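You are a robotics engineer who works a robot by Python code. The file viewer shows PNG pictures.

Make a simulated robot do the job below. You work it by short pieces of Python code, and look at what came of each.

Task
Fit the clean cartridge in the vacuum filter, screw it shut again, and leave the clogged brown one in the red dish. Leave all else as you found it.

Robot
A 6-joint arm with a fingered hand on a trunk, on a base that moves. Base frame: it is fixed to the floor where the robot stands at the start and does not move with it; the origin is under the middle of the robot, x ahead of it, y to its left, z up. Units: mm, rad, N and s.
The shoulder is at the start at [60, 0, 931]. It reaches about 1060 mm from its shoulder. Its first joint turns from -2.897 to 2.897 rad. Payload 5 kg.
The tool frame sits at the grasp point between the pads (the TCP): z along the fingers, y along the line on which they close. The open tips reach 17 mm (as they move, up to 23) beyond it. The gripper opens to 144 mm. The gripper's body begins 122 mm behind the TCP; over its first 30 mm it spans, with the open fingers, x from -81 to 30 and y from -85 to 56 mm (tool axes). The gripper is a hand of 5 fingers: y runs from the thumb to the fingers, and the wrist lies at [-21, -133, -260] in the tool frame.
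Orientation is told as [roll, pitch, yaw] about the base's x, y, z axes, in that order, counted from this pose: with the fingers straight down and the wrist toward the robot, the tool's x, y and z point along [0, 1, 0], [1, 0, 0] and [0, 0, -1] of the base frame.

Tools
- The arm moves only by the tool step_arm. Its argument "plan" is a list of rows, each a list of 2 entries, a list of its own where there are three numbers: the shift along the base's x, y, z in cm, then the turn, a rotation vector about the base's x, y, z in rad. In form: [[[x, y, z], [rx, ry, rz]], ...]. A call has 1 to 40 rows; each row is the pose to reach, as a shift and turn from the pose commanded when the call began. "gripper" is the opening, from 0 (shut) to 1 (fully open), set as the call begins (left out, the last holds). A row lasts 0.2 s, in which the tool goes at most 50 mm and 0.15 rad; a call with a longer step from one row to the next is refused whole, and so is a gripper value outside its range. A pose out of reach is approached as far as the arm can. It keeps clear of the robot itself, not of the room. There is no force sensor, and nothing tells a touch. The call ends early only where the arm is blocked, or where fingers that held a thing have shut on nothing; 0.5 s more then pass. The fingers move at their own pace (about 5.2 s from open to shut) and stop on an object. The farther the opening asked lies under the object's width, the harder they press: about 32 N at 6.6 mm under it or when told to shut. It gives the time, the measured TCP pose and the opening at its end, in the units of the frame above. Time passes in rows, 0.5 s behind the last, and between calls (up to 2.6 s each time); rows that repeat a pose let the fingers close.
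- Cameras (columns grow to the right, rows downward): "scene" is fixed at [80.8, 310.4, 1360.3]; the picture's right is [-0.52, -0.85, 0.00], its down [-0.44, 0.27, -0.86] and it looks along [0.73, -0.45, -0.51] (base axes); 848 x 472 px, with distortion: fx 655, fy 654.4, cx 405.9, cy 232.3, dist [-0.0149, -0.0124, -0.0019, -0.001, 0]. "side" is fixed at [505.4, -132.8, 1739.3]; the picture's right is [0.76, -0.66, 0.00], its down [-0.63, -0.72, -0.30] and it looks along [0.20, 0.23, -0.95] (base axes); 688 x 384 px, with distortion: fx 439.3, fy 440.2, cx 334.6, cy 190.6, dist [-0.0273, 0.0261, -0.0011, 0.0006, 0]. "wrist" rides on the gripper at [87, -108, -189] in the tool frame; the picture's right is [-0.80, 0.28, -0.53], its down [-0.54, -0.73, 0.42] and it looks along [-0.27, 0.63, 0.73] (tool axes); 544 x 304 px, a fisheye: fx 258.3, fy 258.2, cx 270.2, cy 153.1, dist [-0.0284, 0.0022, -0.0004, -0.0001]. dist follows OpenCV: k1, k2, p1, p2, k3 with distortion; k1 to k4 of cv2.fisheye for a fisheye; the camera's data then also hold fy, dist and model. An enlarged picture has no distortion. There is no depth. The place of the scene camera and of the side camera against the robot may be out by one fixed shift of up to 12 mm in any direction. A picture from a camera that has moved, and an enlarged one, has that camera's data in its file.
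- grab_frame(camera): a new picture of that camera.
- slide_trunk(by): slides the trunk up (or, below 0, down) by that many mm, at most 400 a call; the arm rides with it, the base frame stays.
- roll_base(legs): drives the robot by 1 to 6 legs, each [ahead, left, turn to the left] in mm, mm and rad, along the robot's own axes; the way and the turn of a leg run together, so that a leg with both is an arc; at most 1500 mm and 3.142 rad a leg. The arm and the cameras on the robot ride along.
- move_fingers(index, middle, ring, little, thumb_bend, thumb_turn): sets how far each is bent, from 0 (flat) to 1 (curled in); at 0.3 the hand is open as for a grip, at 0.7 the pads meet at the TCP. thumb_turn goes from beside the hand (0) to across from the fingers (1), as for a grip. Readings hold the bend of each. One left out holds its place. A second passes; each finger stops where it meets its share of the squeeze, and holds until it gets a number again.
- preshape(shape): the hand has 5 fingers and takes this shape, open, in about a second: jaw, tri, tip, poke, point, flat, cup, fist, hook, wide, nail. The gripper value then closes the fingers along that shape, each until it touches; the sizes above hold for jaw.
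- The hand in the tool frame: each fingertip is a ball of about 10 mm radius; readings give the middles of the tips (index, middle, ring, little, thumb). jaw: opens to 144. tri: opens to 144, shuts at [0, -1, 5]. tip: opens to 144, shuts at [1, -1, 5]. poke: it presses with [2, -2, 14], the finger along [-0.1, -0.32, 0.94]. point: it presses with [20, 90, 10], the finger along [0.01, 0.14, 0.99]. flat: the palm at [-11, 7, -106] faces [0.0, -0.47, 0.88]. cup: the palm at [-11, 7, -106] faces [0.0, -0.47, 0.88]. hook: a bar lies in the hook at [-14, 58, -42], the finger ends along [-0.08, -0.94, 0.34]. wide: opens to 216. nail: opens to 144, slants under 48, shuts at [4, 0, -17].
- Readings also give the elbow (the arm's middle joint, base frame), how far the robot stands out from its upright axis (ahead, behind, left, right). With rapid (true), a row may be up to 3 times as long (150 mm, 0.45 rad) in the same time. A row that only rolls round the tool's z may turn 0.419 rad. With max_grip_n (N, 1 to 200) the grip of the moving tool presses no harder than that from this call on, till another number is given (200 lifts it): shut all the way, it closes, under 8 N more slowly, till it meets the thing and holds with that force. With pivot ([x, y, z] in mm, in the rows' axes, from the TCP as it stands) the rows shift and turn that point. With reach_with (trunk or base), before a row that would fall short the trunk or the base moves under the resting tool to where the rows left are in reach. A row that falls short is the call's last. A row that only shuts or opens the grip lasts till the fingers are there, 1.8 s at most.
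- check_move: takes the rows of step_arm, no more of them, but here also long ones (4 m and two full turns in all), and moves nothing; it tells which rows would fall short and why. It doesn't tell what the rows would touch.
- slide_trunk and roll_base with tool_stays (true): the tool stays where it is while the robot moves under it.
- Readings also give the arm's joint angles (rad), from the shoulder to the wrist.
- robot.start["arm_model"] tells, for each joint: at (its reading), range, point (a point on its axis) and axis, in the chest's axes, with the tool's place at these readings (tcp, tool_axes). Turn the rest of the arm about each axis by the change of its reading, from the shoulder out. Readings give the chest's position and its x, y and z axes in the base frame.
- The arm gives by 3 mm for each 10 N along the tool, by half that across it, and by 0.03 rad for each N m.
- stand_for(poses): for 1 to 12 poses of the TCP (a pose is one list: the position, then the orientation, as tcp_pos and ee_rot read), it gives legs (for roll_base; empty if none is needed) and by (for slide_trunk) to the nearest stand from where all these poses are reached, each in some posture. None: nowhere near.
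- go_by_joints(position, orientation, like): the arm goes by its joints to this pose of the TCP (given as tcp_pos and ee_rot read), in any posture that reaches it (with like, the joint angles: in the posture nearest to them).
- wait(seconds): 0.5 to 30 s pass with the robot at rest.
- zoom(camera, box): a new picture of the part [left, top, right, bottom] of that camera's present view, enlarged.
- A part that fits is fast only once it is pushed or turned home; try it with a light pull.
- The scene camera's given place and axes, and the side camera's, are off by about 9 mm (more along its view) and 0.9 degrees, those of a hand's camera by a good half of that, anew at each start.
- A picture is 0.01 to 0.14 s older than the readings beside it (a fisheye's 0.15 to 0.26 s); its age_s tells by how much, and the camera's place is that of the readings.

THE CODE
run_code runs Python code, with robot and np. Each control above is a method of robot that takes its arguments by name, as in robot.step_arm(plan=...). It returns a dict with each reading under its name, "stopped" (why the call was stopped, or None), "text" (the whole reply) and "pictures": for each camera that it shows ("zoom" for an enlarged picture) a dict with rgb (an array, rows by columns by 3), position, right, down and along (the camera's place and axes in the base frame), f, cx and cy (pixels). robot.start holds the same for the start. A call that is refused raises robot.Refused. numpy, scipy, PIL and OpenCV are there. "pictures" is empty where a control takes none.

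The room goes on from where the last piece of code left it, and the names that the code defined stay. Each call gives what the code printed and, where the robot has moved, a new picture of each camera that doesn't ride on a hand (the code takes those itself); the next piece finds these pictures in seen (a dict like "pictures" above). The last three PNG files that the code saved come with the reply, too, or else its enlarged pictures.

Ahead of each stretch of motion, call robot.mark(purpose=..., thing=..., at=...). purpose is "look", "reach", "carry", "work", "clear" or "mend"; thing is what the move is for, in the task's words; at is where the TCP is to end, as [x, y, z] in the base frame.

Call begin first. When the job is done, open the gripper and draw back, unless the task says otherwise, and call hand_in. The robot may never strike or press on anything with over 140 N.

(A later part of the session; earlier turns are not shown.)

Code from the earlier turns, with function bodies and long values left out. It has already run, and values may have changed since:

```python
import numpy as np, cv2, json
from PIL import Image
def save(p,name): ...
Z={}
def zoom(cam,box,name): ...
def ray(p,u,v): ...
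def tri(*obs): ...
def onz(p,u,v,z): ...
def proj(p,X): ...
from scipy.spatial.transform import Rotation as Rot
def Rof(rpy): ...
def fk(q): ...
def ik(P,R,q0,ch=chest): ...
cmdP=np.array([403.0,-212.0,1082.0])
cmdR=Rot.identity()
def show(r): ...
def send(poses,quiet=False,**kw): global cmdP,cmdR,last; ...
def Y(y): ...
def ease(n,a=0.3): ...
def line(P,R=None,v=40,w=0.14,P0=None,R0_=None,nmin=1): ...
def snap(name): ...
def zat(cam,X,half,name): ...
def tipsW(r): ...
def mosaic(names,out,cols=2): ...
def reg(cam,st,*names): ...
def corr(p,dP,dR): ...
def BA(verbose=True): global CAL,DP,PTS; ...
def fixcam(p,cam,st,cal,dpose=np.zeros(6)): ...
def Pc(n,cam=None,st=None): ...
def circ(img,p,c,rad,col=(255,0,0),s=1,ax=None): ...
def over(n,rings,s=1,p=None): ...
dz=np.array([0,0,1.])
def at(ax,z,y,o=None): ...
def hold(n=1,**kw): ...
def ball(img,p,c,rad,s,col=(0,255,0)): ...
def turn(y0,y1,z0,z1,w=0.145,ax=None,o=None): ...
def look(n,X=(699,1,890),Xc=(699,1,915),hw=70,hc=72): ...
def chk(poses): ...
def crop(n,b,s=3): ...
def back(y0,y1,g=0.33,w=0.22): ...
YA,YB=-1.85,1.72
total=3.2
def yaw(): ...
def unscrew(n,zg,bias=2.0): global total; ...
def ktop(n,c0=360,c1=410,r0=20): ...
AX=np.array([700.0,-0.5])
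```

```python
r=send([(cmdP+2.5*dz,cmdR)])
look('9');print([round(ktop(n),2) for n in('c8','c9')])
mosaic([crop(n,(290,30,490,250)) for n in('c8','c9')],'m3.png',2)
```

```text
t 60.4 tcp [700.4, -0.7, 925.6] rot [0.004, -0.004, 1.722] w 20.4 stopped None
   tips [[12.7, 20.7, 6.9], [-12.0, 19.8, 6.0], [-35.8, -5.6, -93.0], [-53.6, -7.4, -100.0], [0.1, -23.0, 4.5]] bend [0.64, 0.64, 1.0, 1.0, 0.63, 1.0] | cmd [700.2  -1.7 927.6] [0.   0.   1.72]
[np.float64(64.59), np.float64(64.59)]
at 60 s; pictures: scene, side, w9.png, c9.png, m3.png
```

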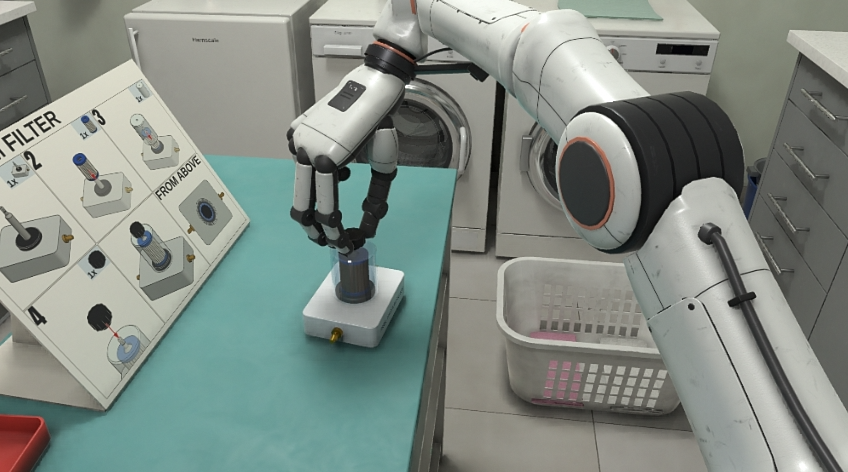

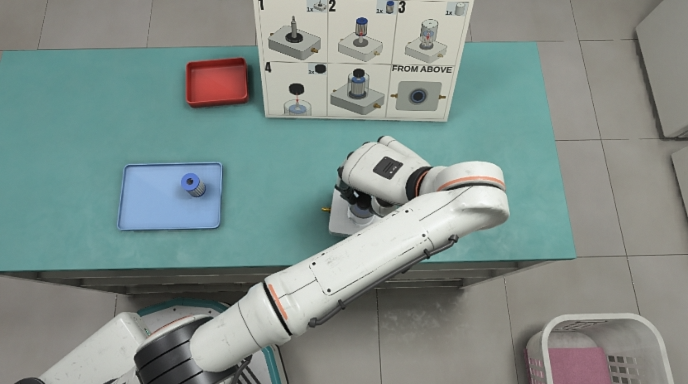

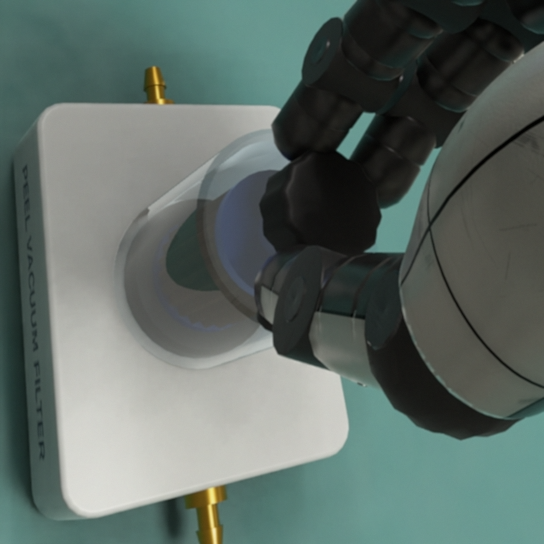

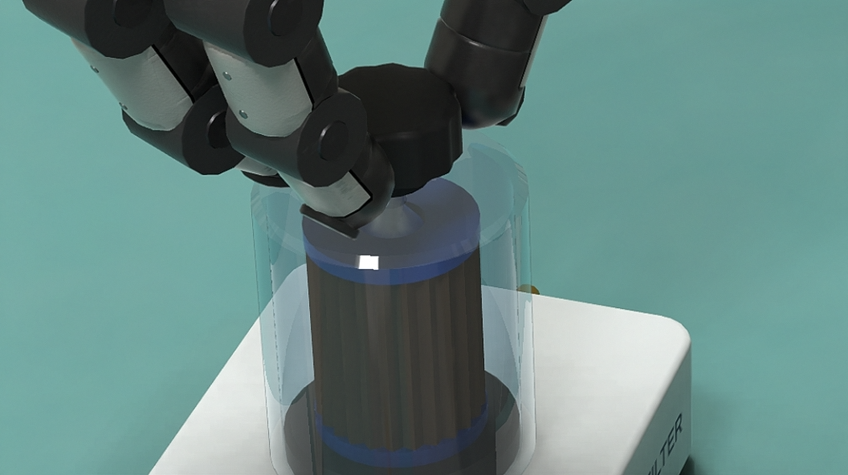

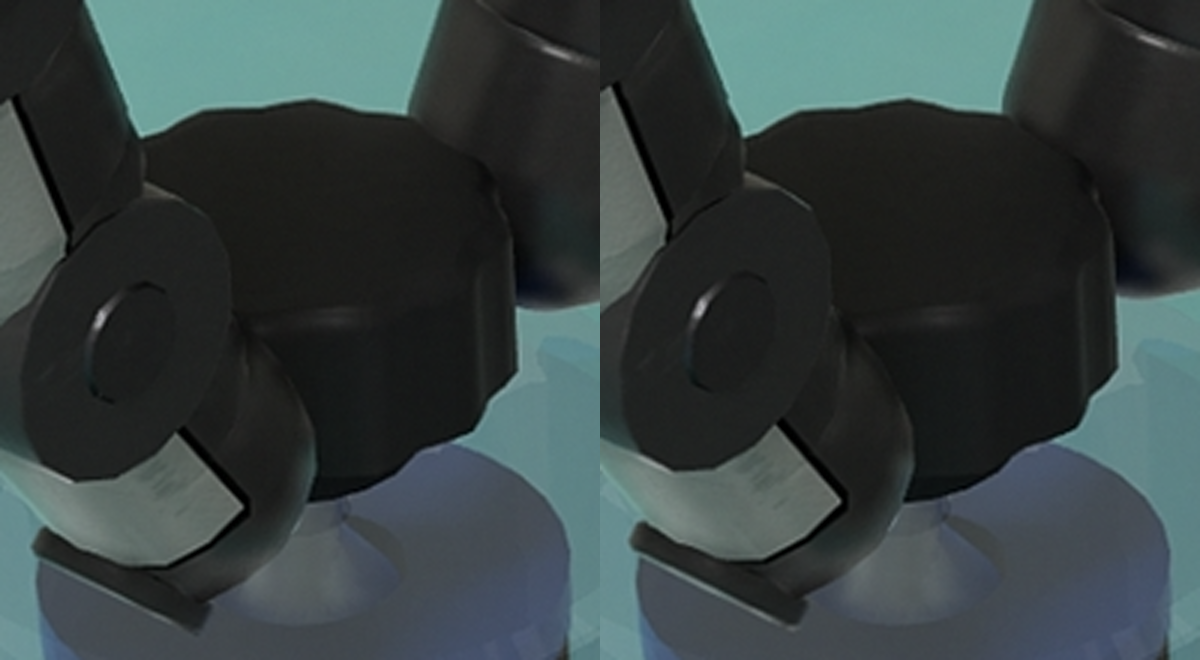

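```python
def unscrew(n,zg,bias=3.0):
    global total
    robot.mark(purpose='work',thing='knob of the vacuum filter',at=[AX[0],AX[1],zg])
    r=send([(cmdP.copy(),cmdR)]+turn(yaw(),YA,cmdP[2],zg,w=0.148),gripper=0.31,quiet=True)
    assert not r['stopped']
    zat('scene',(699,1,915),72,'k'+n);reg('scene','p0','k'+n)
    r=hold(1,gripper=0.0,max_grip_n=20)
    ps=turn(YA,YB,zg,zg+0.57,w=0.148)
    for i,a in zip((-3,-2,-1),(0.25,0.6,1)): ps[i]=(ps[i][0]+a*bias*dz,ps[i][1])
    r=send(ps);total+=YB-YA
    look(n);print('turns',total/2/np.pi,[round(ktop(m),2) for m in('k'+n,'c'+n)])
    mosaic([crop(m,(290,30,490,250)) for m in('k'+n,'c'+n)],'m3.png',2)
unscrew('10',924.0)
```

```text
t 69.2 tcp [700.1, 1.0, 923.3] rot [-0.002, -0.003, -1.85] w 22.5 stopped None
   tips [[13.4, 21.6, 6.0], [-11.9, 21.4, 6.3], [-34.7, -10.3, -85.9], [-50.5, -10.7, -95.0], [0.4, -22.3, 3.9]] bend [0.64, 0.64, 0.98, 0.99, 0.63, 1.0] | cmd [700.3   0.7 924. ] [ 0.    0.   -1.85]
t 75.1 tcp [699.7, -2.7, 924.9] rot [-0.006, 0.0, 1.719] w 21.9 stopped None
   tips [[13.1, 21.3, 5.1], [-11.9, 21.4, 6.3], [-36.7, -6.4, -93.0], [-51.4, -8.0, -99.3], [-0.9, -21.9, 4.4]] bend [0.64, 0.64, 1.0, 1.0, 0.64, 1.0] | cmd [700.2  -1.7 927.6] [0.   0.   1.72]
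turns 2.7820284052463307 [np.float64(64.75), np.float64(62.05)]
at 75 s; pictures: scene, side, w10.png, c10.png, m3.png
```

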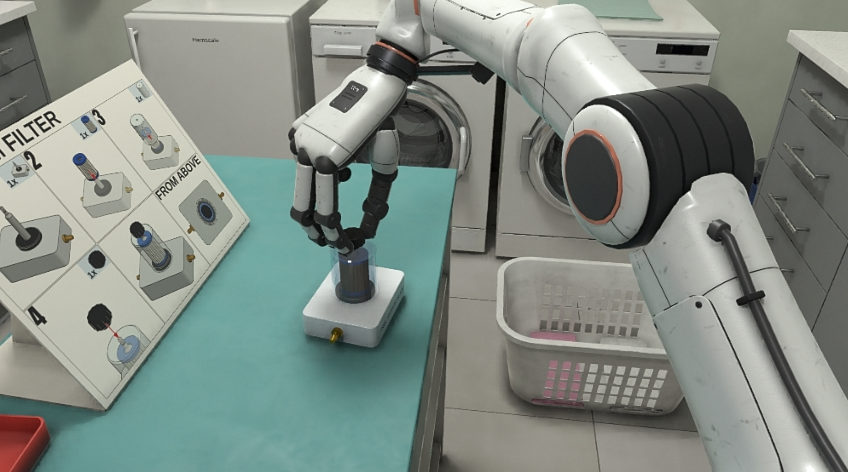

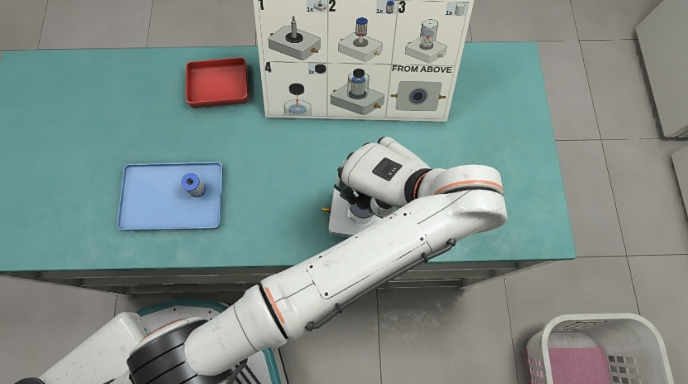

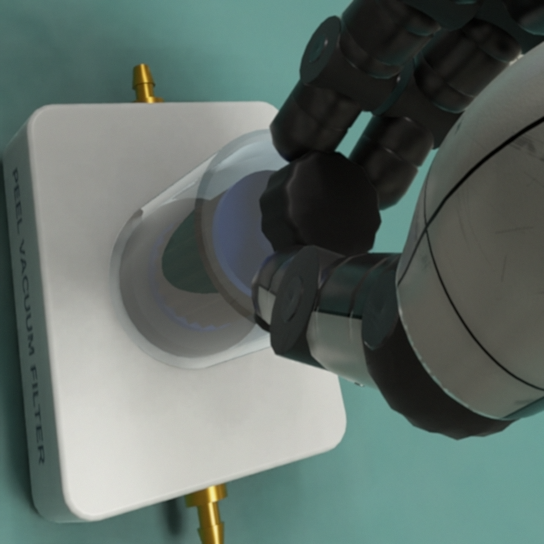

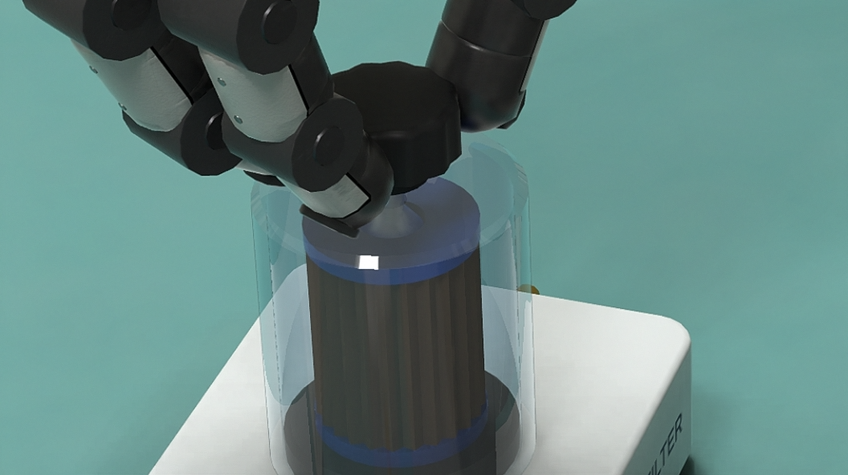

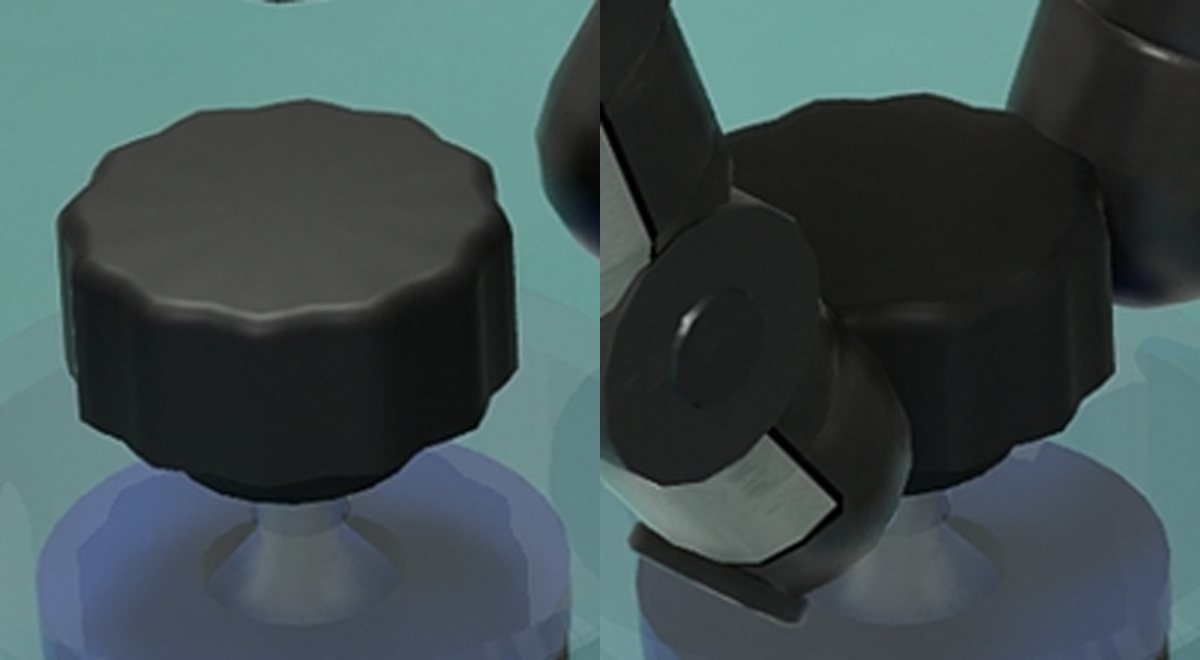

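```python
unscrew('11',924.6)
```

```text
t 83.7 tcp [700.6, 0.4, 925.2] rot [0.001, -0.002, -1.851] w 23.9 stopped None
   tips [[12.9, 20.9, 5.2], [-11.6, 21.3, 4.9], [-35.4, -9.5, -85.0], [-51.0, -9.8, -94.2], [0.0, -23.3, 4.6]] bend [0.64, 0.64, 0.98, 0.99, 0.63, 1.0] | cmd [700.3   0.7 924.6] [ 0.    0.   -1.85]
t 89.6 tcp [700.7, -1.6, 924.5] rot [-0.005, 0.001, 1.716] w 23.6 stopped None
   tips [[11.8, 20.7, 5.1], [-11.6, 21.3, 4.9], [-36.4, -6.5, -93.1], [-52.3, -8.3, -100.2], [0.0, -23.3, 4.6]] bend [0.64, 0.64, 1.0, 1.0, 0.63, 1.0] | cmd [700.2  -1.7 928.2] [0.   0.   1.72]
turns 3.350211552084397 [np.float64(62.22), np.float64(59.68)]
at 90 s; pictures: scene, side, w11.png, c11.png, m3.png
```

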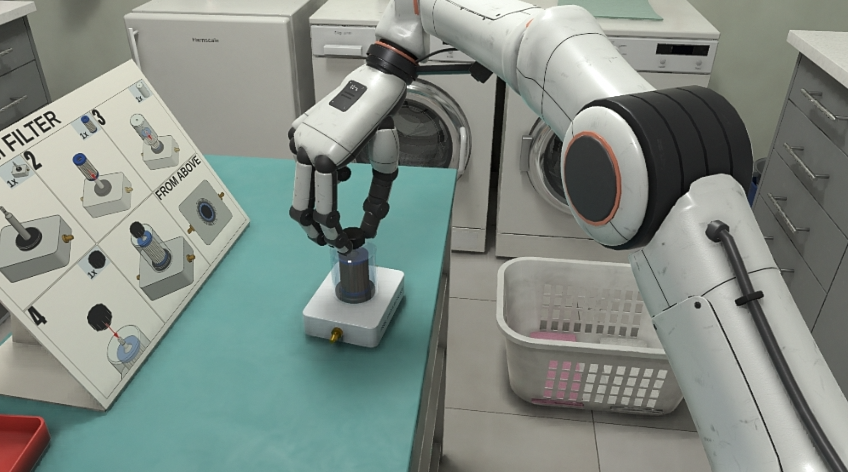

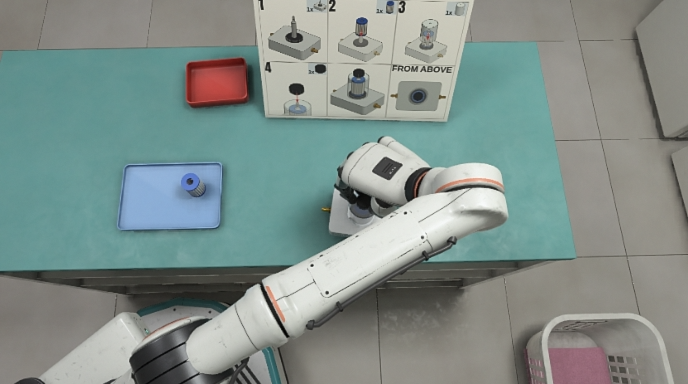

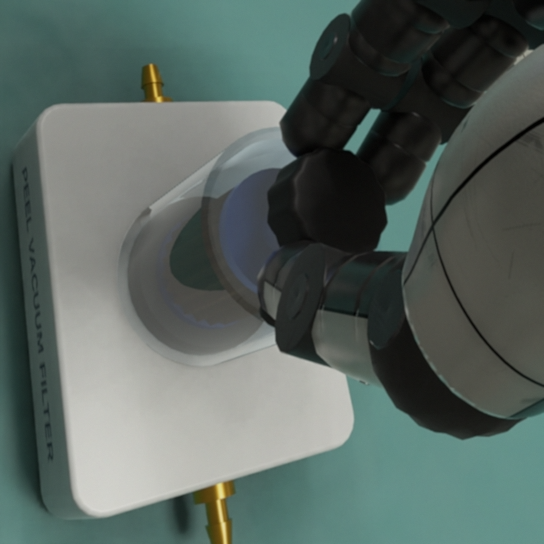

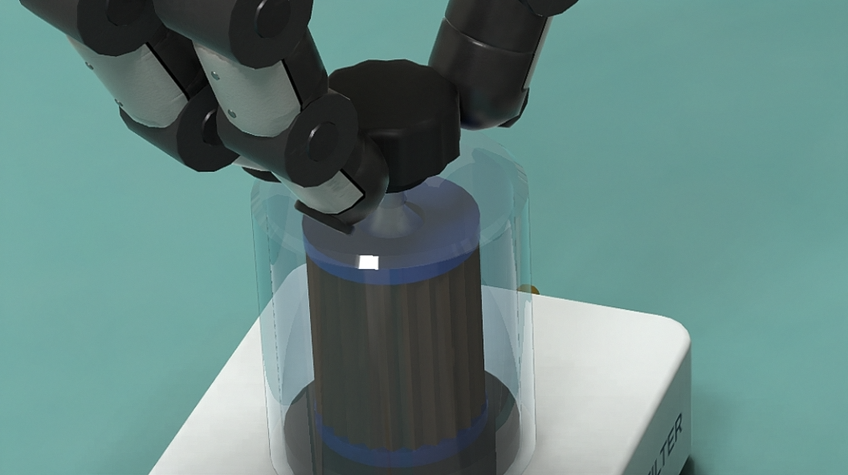

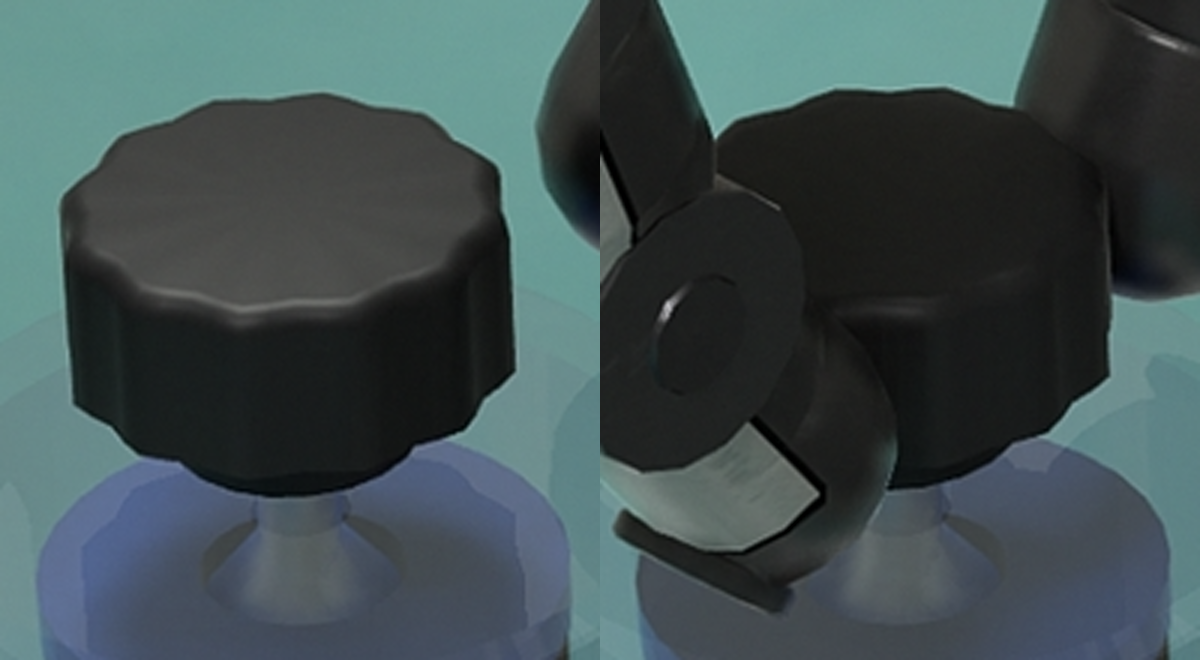

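```python
unscrew('12',925.2)
```

```text
t 98.4 tcp [700.8, -0.1, 926.1] rot [-0.001, -0.001, -1.854] w 23.4 stopped None
   tips [[11.6, 21.7, 4.9], [-13.0, 20.7, 5.9], [-35.0, -10.2, -84.6], [-50.8, -9.4, -93.2], [1.0, -23.9, 3.9]] bend [0.64, 0.64, 0.98, 0.99, 0.63, 1.0] | cmd [700.3   0.7 925.2] [ 0.    0.   -1.85]
t 104.4 tcp [700.2, -1.8, 927.3] rot [-0.005, -0.001, 1.717] w 22.8 stopped None
   tips [[11.7, 19.6, 4.9], [-12.1, 19.9, 6.8], [-34.7, -6.7, -93.3], [-53.1, -8.2, -100.2], [-0.5, -23.4, 3.2]] bend [0.64, 0.64, 1.0, 1.0, 0.63, 1.0] | cmd [700.2  -1.7 928.8] [0.   0.   1.72]
turns 3.9183946989224636 [np.float64(59.77), np.float64(57.32)]
at 104 s; pictures: scene, side, w12.png, c12.png, m3.png
```

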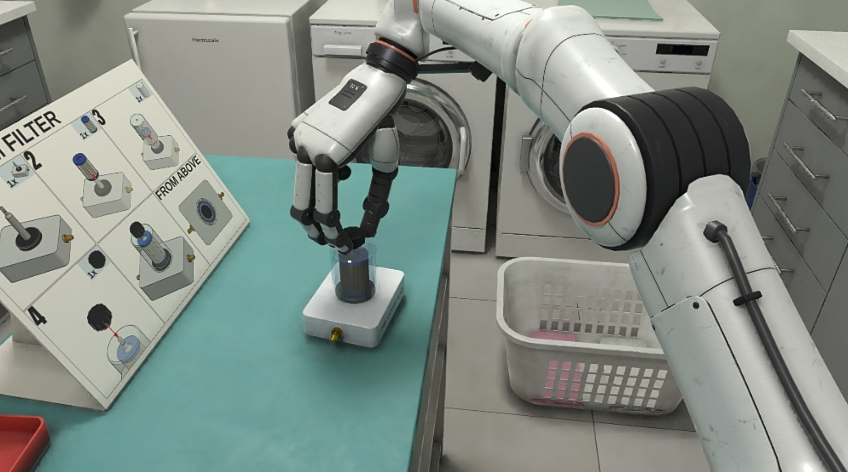

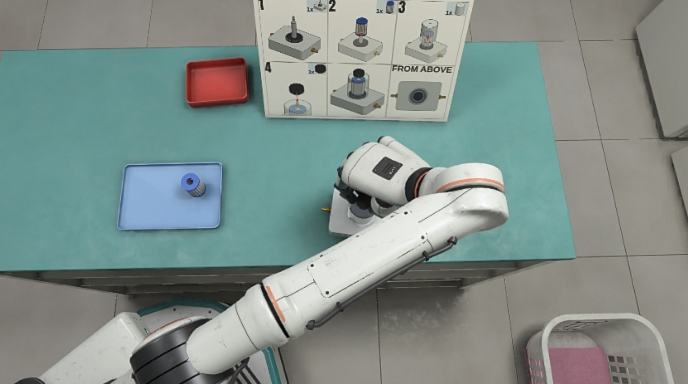

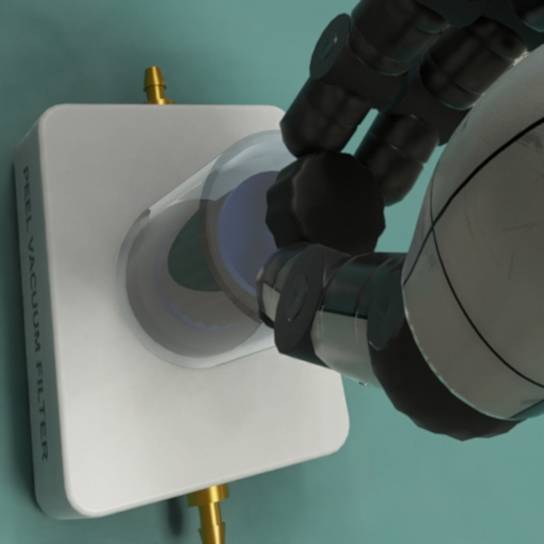

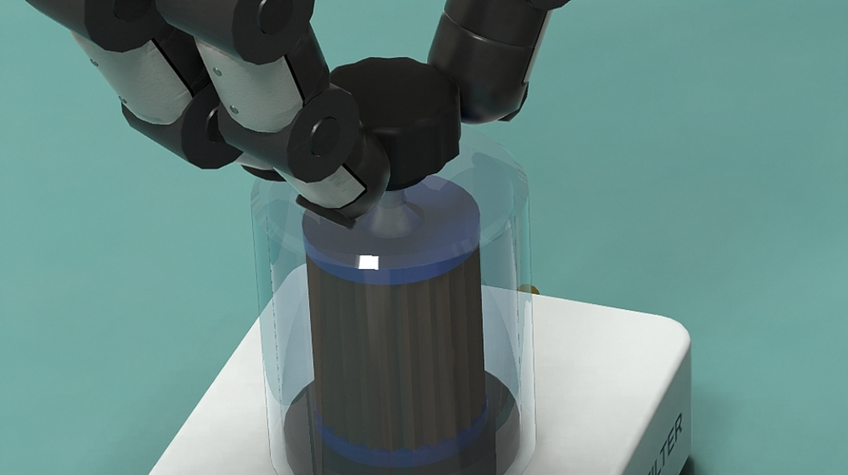

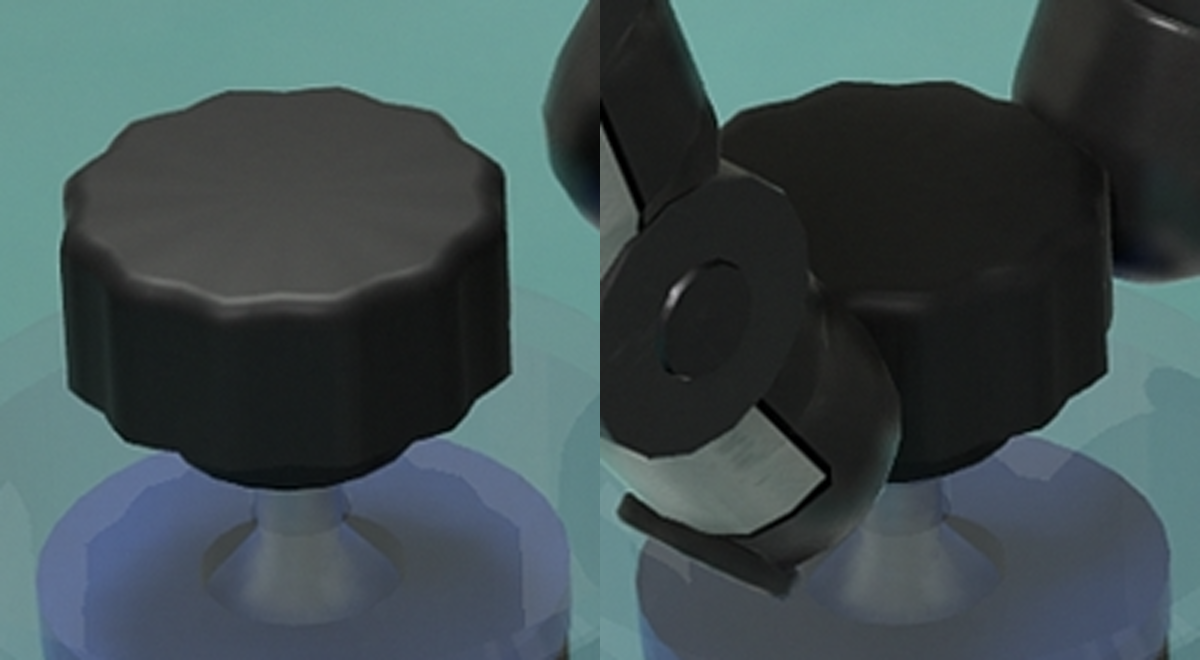

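```python
unscrew('13',925.6)
```

```text
t 113.2 tcp [700.5, 0.9, 925.2] rot [0.003, -0.002, -1.848] w 25.6 stopped None
   tips [[13.1, 21.7, 5.2], [-13.3, 21.1, 5.0], [-35.1, -10.4, -87.0], [-50.5, -9.2, -95.2], [-0.1, -22.5, 4.1]] bend [0.64, 0.64, 0.99, 1.0, 0.63, 1.0] | cmd [700.3   0.7 925.6] [ 0.    0.   -1.85]
t 119.9 tcp [700.8, -2.7, 928.6] rot [-0.002, -0.001, 1.717] w 25.0 stopped None
   tips [[12.8, 23.2, 4.2], [-13.3, 21.1, 5.0], [-35.6, -5.9, -93.0], [-52.2, -7.9, -100.2], [0.1, -21.6, 3.7]] bend [0.63, 0.65, 1.0, 1.0, 0.63, 1.0] | cmd [700.2  -1.7 929.2] [0.   0.   1.72]
turns 4.48657784576053 [np.float64(57.41), np.float64(46.72)]
at 120 s; pictures: scene, side, w13.png, c13.png, m3.png
```

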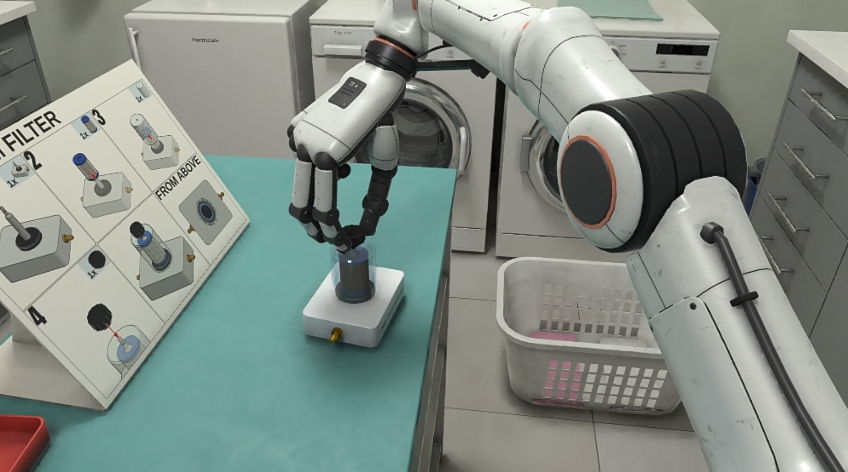

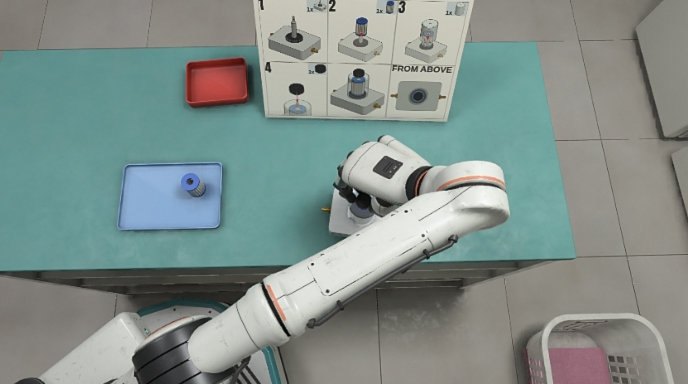

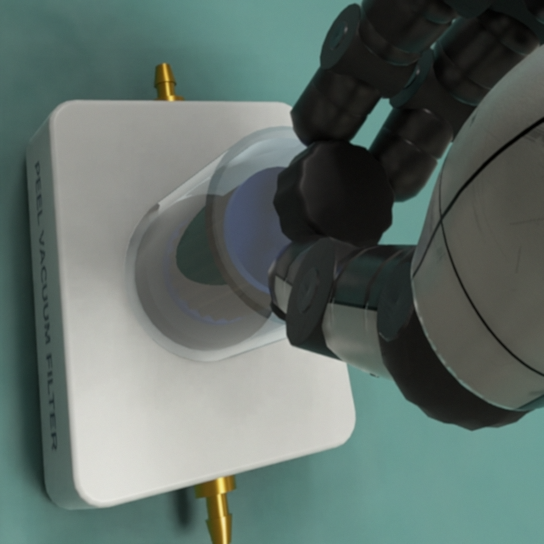

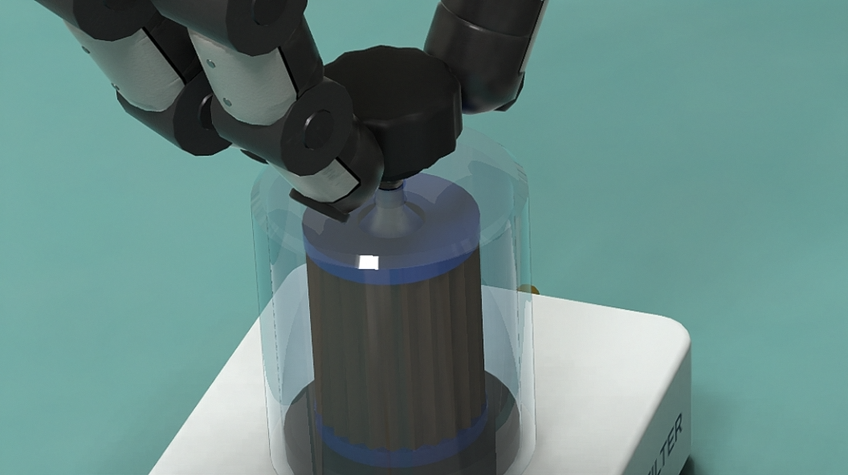

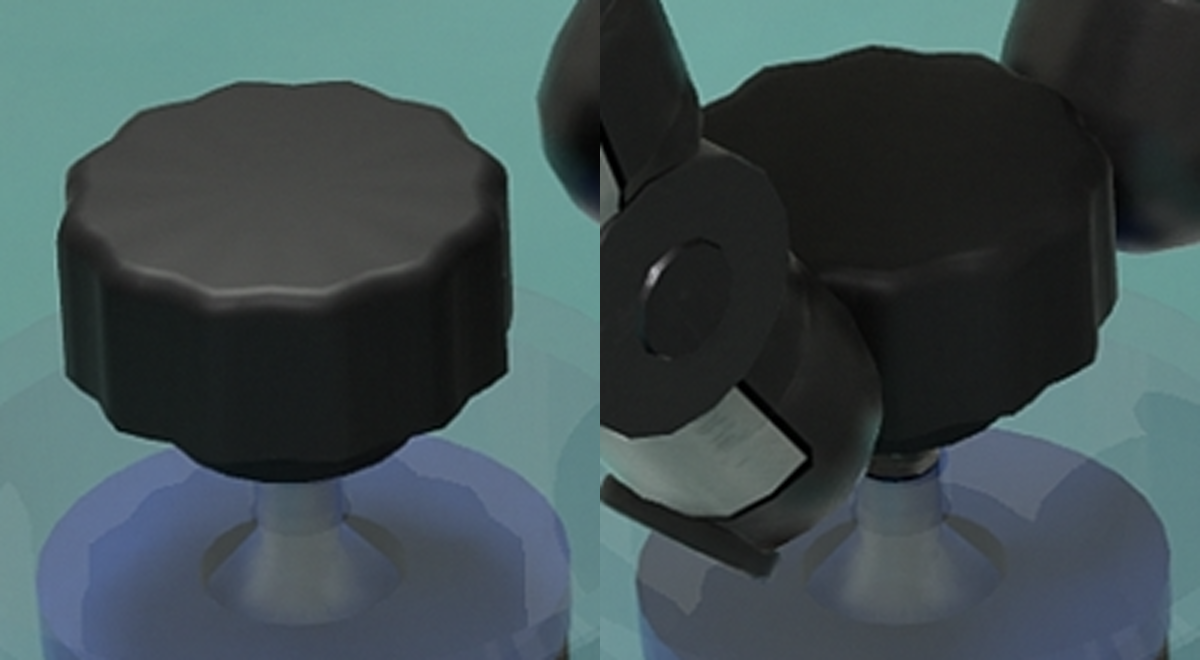

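```python
from scipy.interpolate import CubicSpline
def path(wps,v=35,w=0.14,rad=25,a=0.3):
    """rounded polyline through (position, yaw-or-Rotation) waypoints, eased at both ends"""
    Rs=[cmdR]+[Y(y) if np.isscalar(y) else y for _,y in wps]
    Q=np.array([np.r_[p,R.as_euler('xyz')*v/w] for p,R in zip([cmdP]+[p for p,_ in wps],Rs)],float)
    pts=[Q[0]]
    for i in range(1,len(Q)-1):
        d0=Q[i]-Q[i-1];d1=Q[i+1]-Q[i];l0,l1=np.linalg.norm(d0),np.linalg.norm(d1)
        A=Q[i]-d0/l0*min(rad,l0/2);B=Q[i]+d1/l1*min(rad,l1/2)
        pts+=[(1-s)**2*A+2*s*(1-s)*Q[i]+s*s*B for s in np.linspace(0,1,12)]
    pts=np.array(pts+[Q[-1]]);L=np.r_[0,np.cumsum(np.linalg.norm(np.diff(pts,axis=0),axis=1))]
    for n in range(2,41):
        s=ease(n,a)
        if np.diff(np.r_[0,s]).max()*L[-1]<=v:break
    X=np.array([np.interp(s*L[-1],L,pts[:,k]) for k in range(6)]).T
    return [(x[:3],Rot.from_euler('xyz',x[3:]*w/v)) for x in X]
KP=np.array([560.,100]);BP=np.array([660.,170])
print(proj(Pc('C0'),[*KP,803]),proj(Pc('C0'),[*BP,803]))
robot.mark(purpose='carry',thing='knob of the vacuum filter',at=[560,100,822])
r=send(path([(cmdP+40*dz,YB),([*KP,950],1.25),([*KP,845],1.25)]))
look('14',X=(*KP,825),Xc=(*KP,825),hw=50)
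zat('scene',(699,1,915),72,'k14');reg('scene','p14','k14')
save(Z['w14'],'w14.png')
```

```text
[335.618 408.107] [244.352 377.383]
t 123.6 tcp [561.1, 99.7, 846.3] rot [0.0, 0.004, 1.249] w 24.5 stopped None
   tips [[12.8, 23.0, 6.0], [-12.6, 21.0, 4.6], [-35.6, -5.9, -93.0], [-52.2, -7.9, -100.2], [0.1, -21.6, 3.7]] bend [0.63, 0.64, 1.0, 1.0, 0.63, 1.0] | cmd [560. 100. 845.] [0.   0.   1.25]
at 124 s; pictures: scene, side, c14.png, k14.png, w14.png
```

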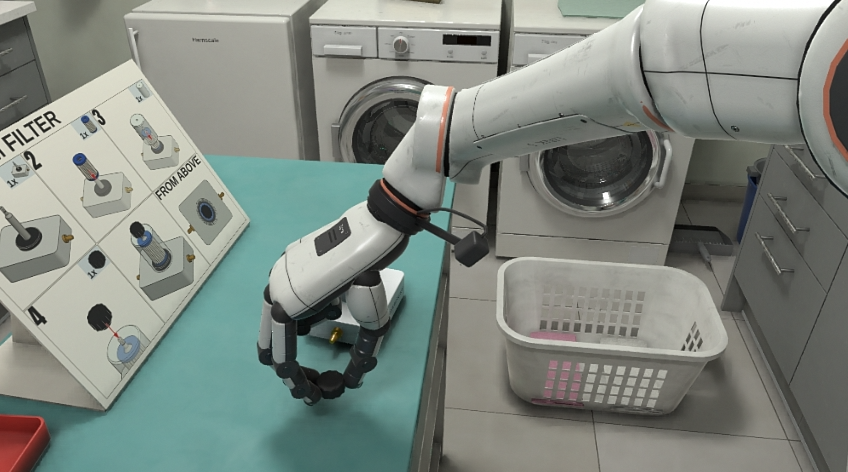

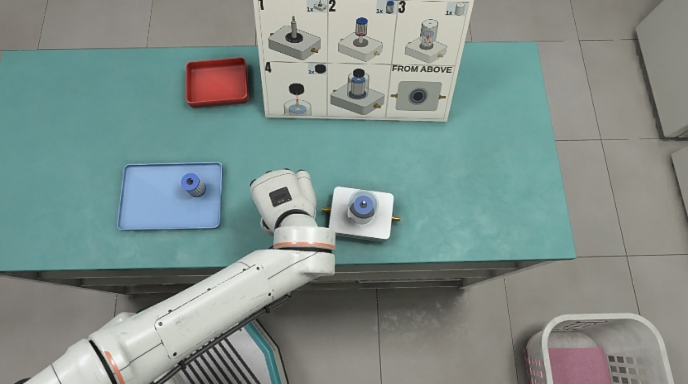

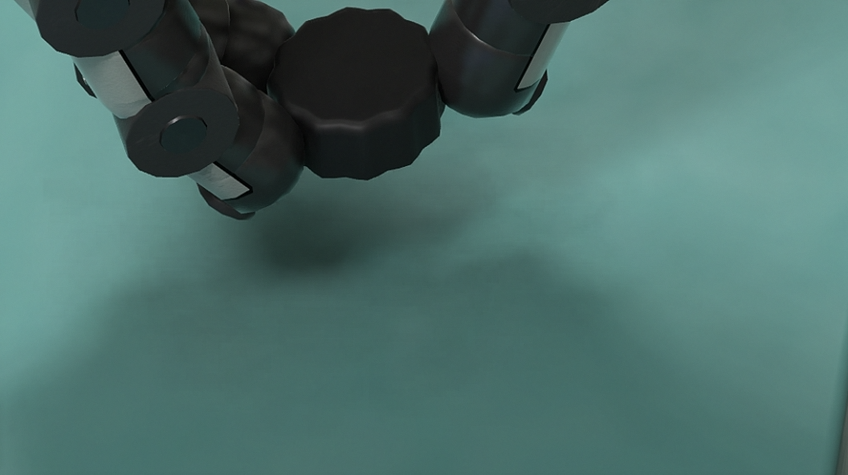

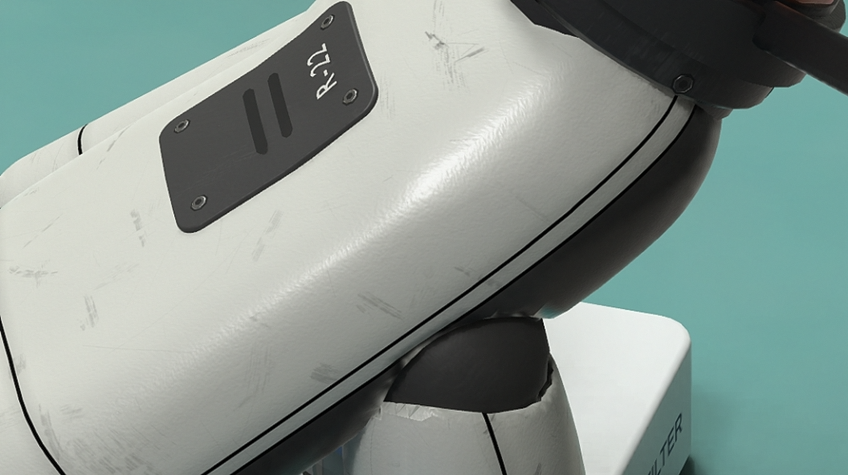

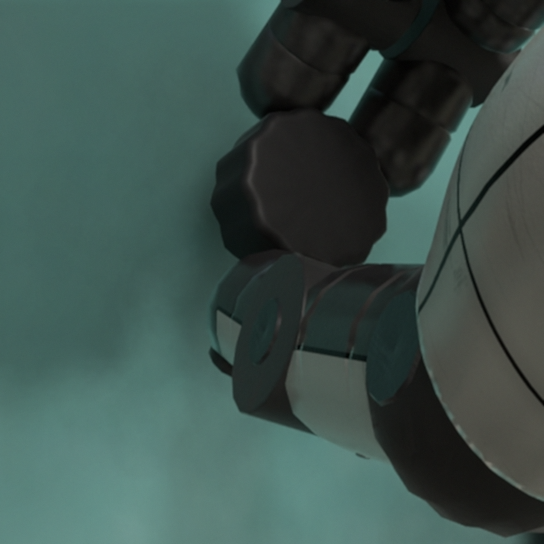

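```python
print('knob top',tri((Pc('c14'),357,66),(Pc('w14'),320,192)))
Z['c_b2']=Z['c_b'];p=Pc('c_b')
c=(PTS['bL']+PTS['bR'])/2;e1=PTS['bR']-PTS['bL'];e1[2]=0;e1/=np.linalg.norm(e1);e2=np.cross(dz,e1)
def rrect(img,p,c,a,b,rr,z,s,col):
    pts=[]
    for k,(sx,sy) in enumerate(((1,1),(-1,1),(-1,-1),(1,-1))):
        for t_ in np.linspace(0,np.pi/2,6)+k*np.pi/2:
            X=c+e1*(sx*(a-rr)+rr*np.cos(t_))+e2*(sy*(b-rr)+rr*np.sin(t_));X[2]=z;pts.append((proj(p,X)+0.5)*s-0.5)
    cv2.polylines(img,[np.round(pts).astype(np.int32)],True,col,1)
for n,o in(('c_b','a.png'),('w2_f','b.png'),('w0_f','c.png')):
    img=over(n,[],2);rrect(img,Pc(n),c,62,47,10,835,2,(255,0,0));rrect(img,Pc(n),c,62,47,10,803,2,(255,255,0));Image.fromarray(img).save(o)
```

```text
knob top (array([562.4, 101.9, 844.5]), [0.1, 0.1])
at 124 s; pictures: a.png, b.png, c.png
```

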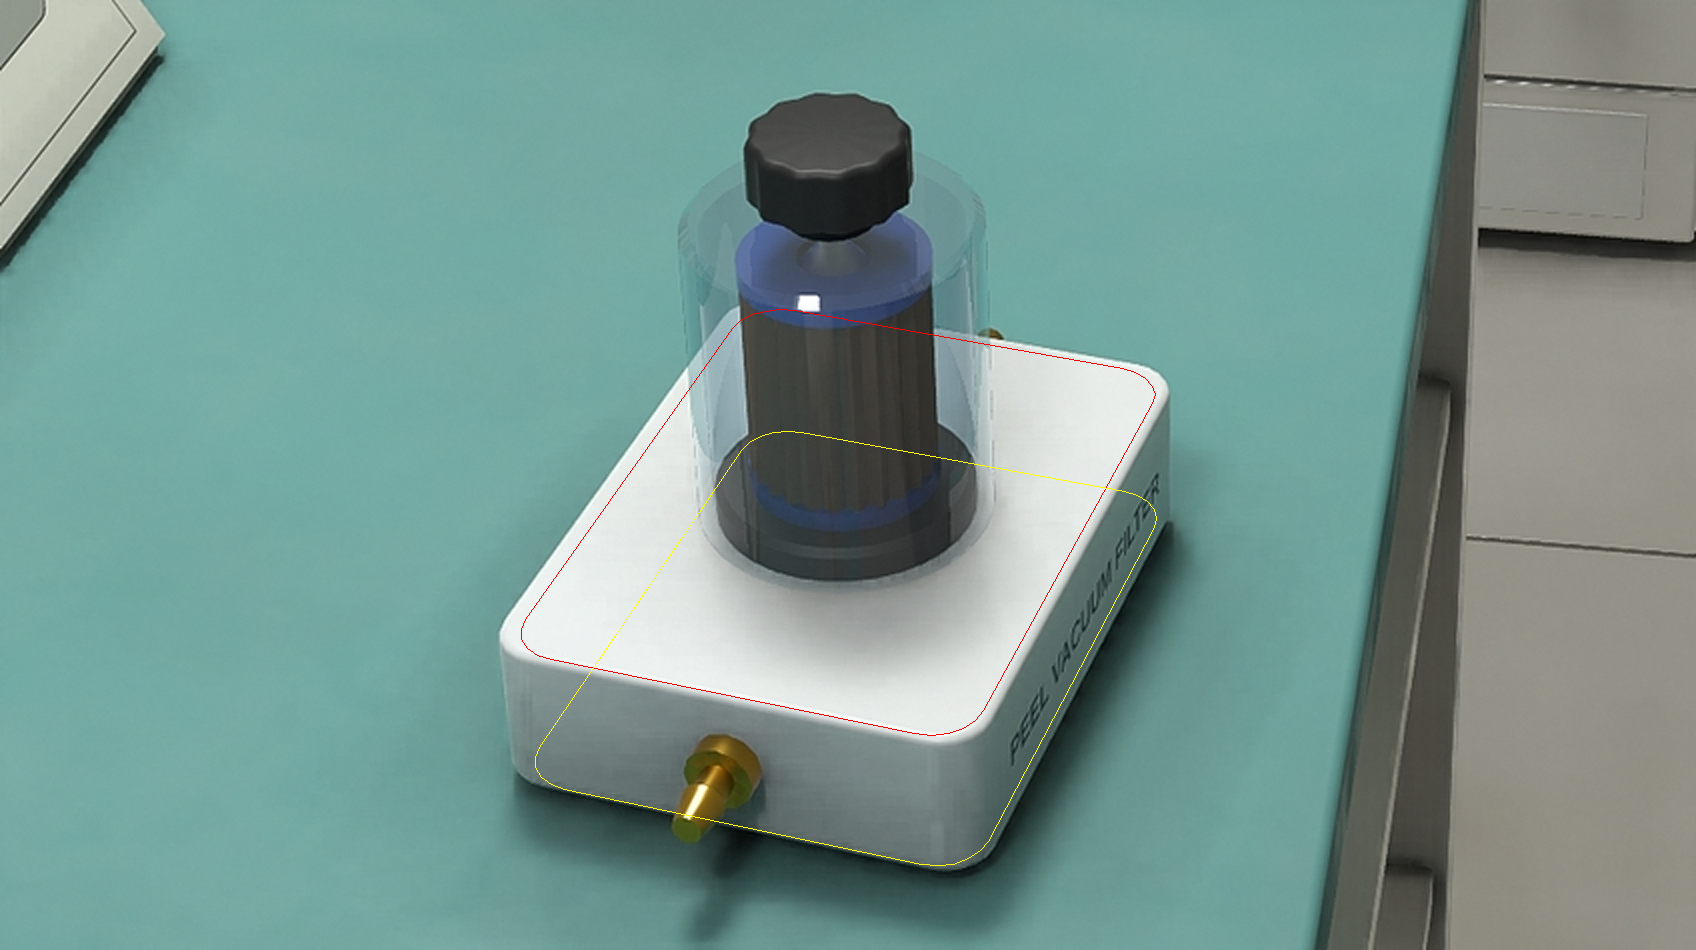

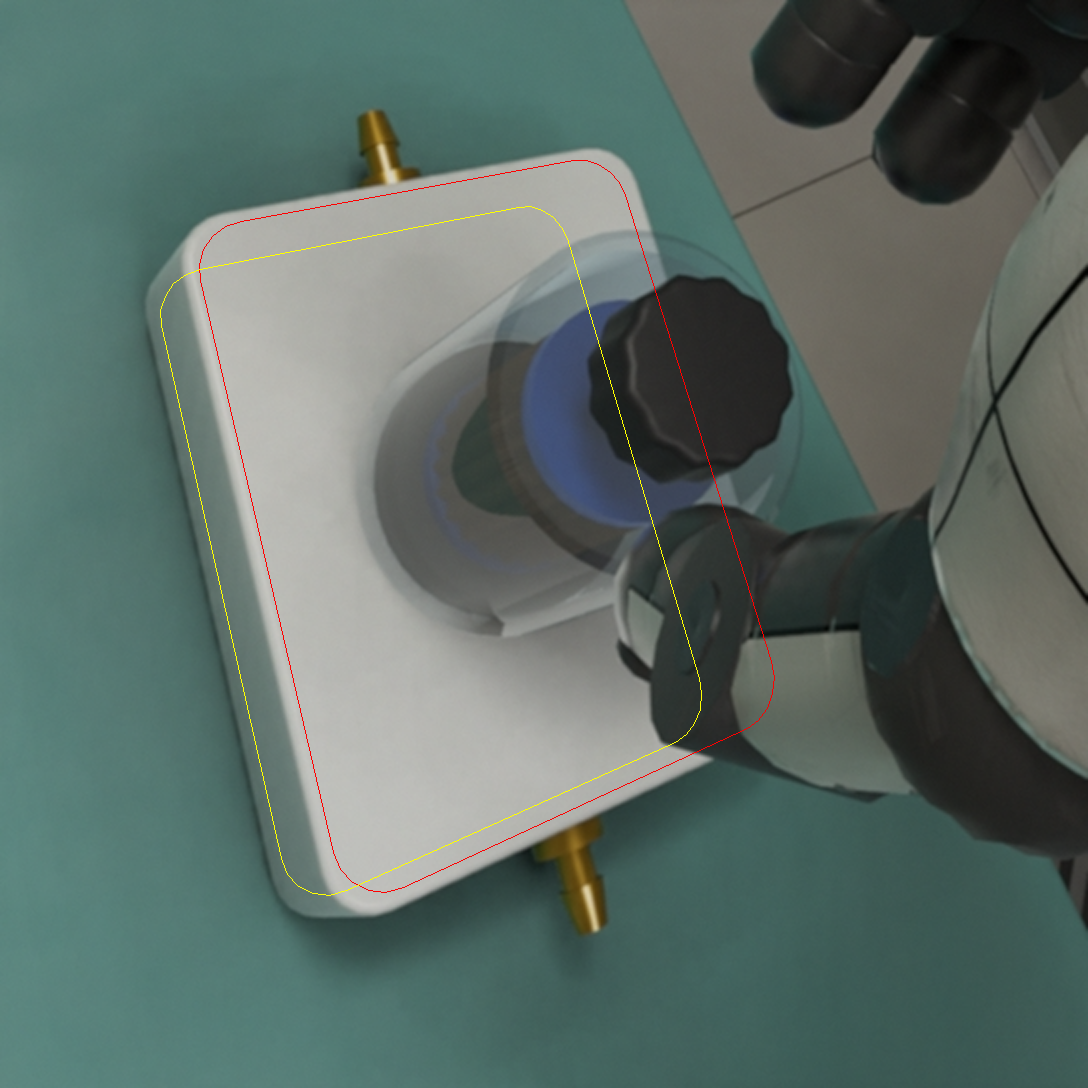

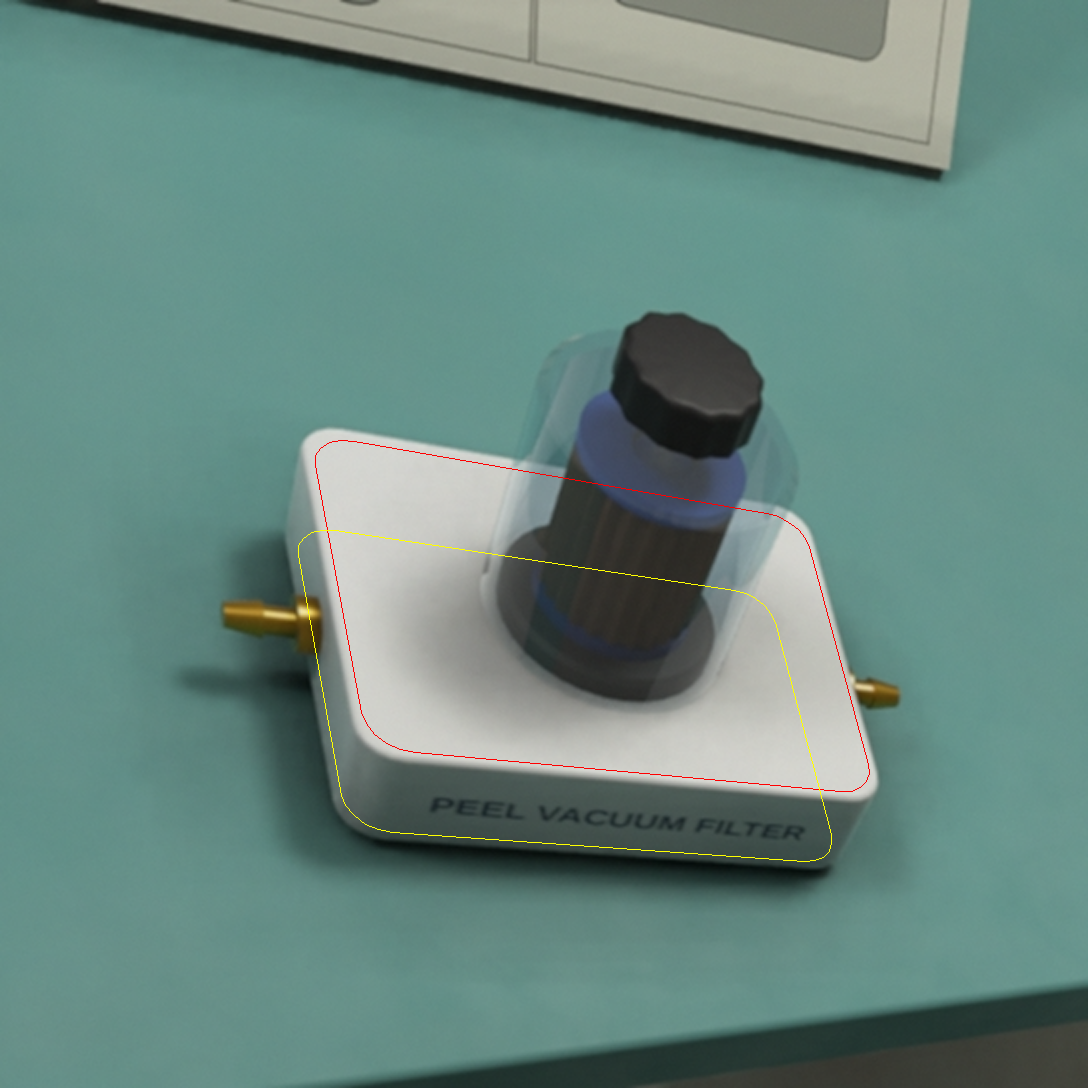

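```python
r=send(line([*KP,818.5],v=10))
look('15',X=(*KP,825),Xc=(*KP,825),hw=50)
```

```text
t 124.7 tcp [560.2, 99.9, 818.8] rot [0.002, 0.004, 1.249] w 24.5 stopped None
   tips [[12.8, 23.0, 6.0], [-12.6, 21.0, 4.6], [-35.6, -5.9, -93.0], [-52.2, -7.9, -100.2], [0.1, -21.6, 3.7]] bend [0.63, 0.64, 1.0, 1.0, 0.63, 1.0] | cmd [560.  100.  818.5] [0.   0.   1.25]
at 125 s; pictures: scene, side, p15_wrist.png, w15.png, c15.png
```

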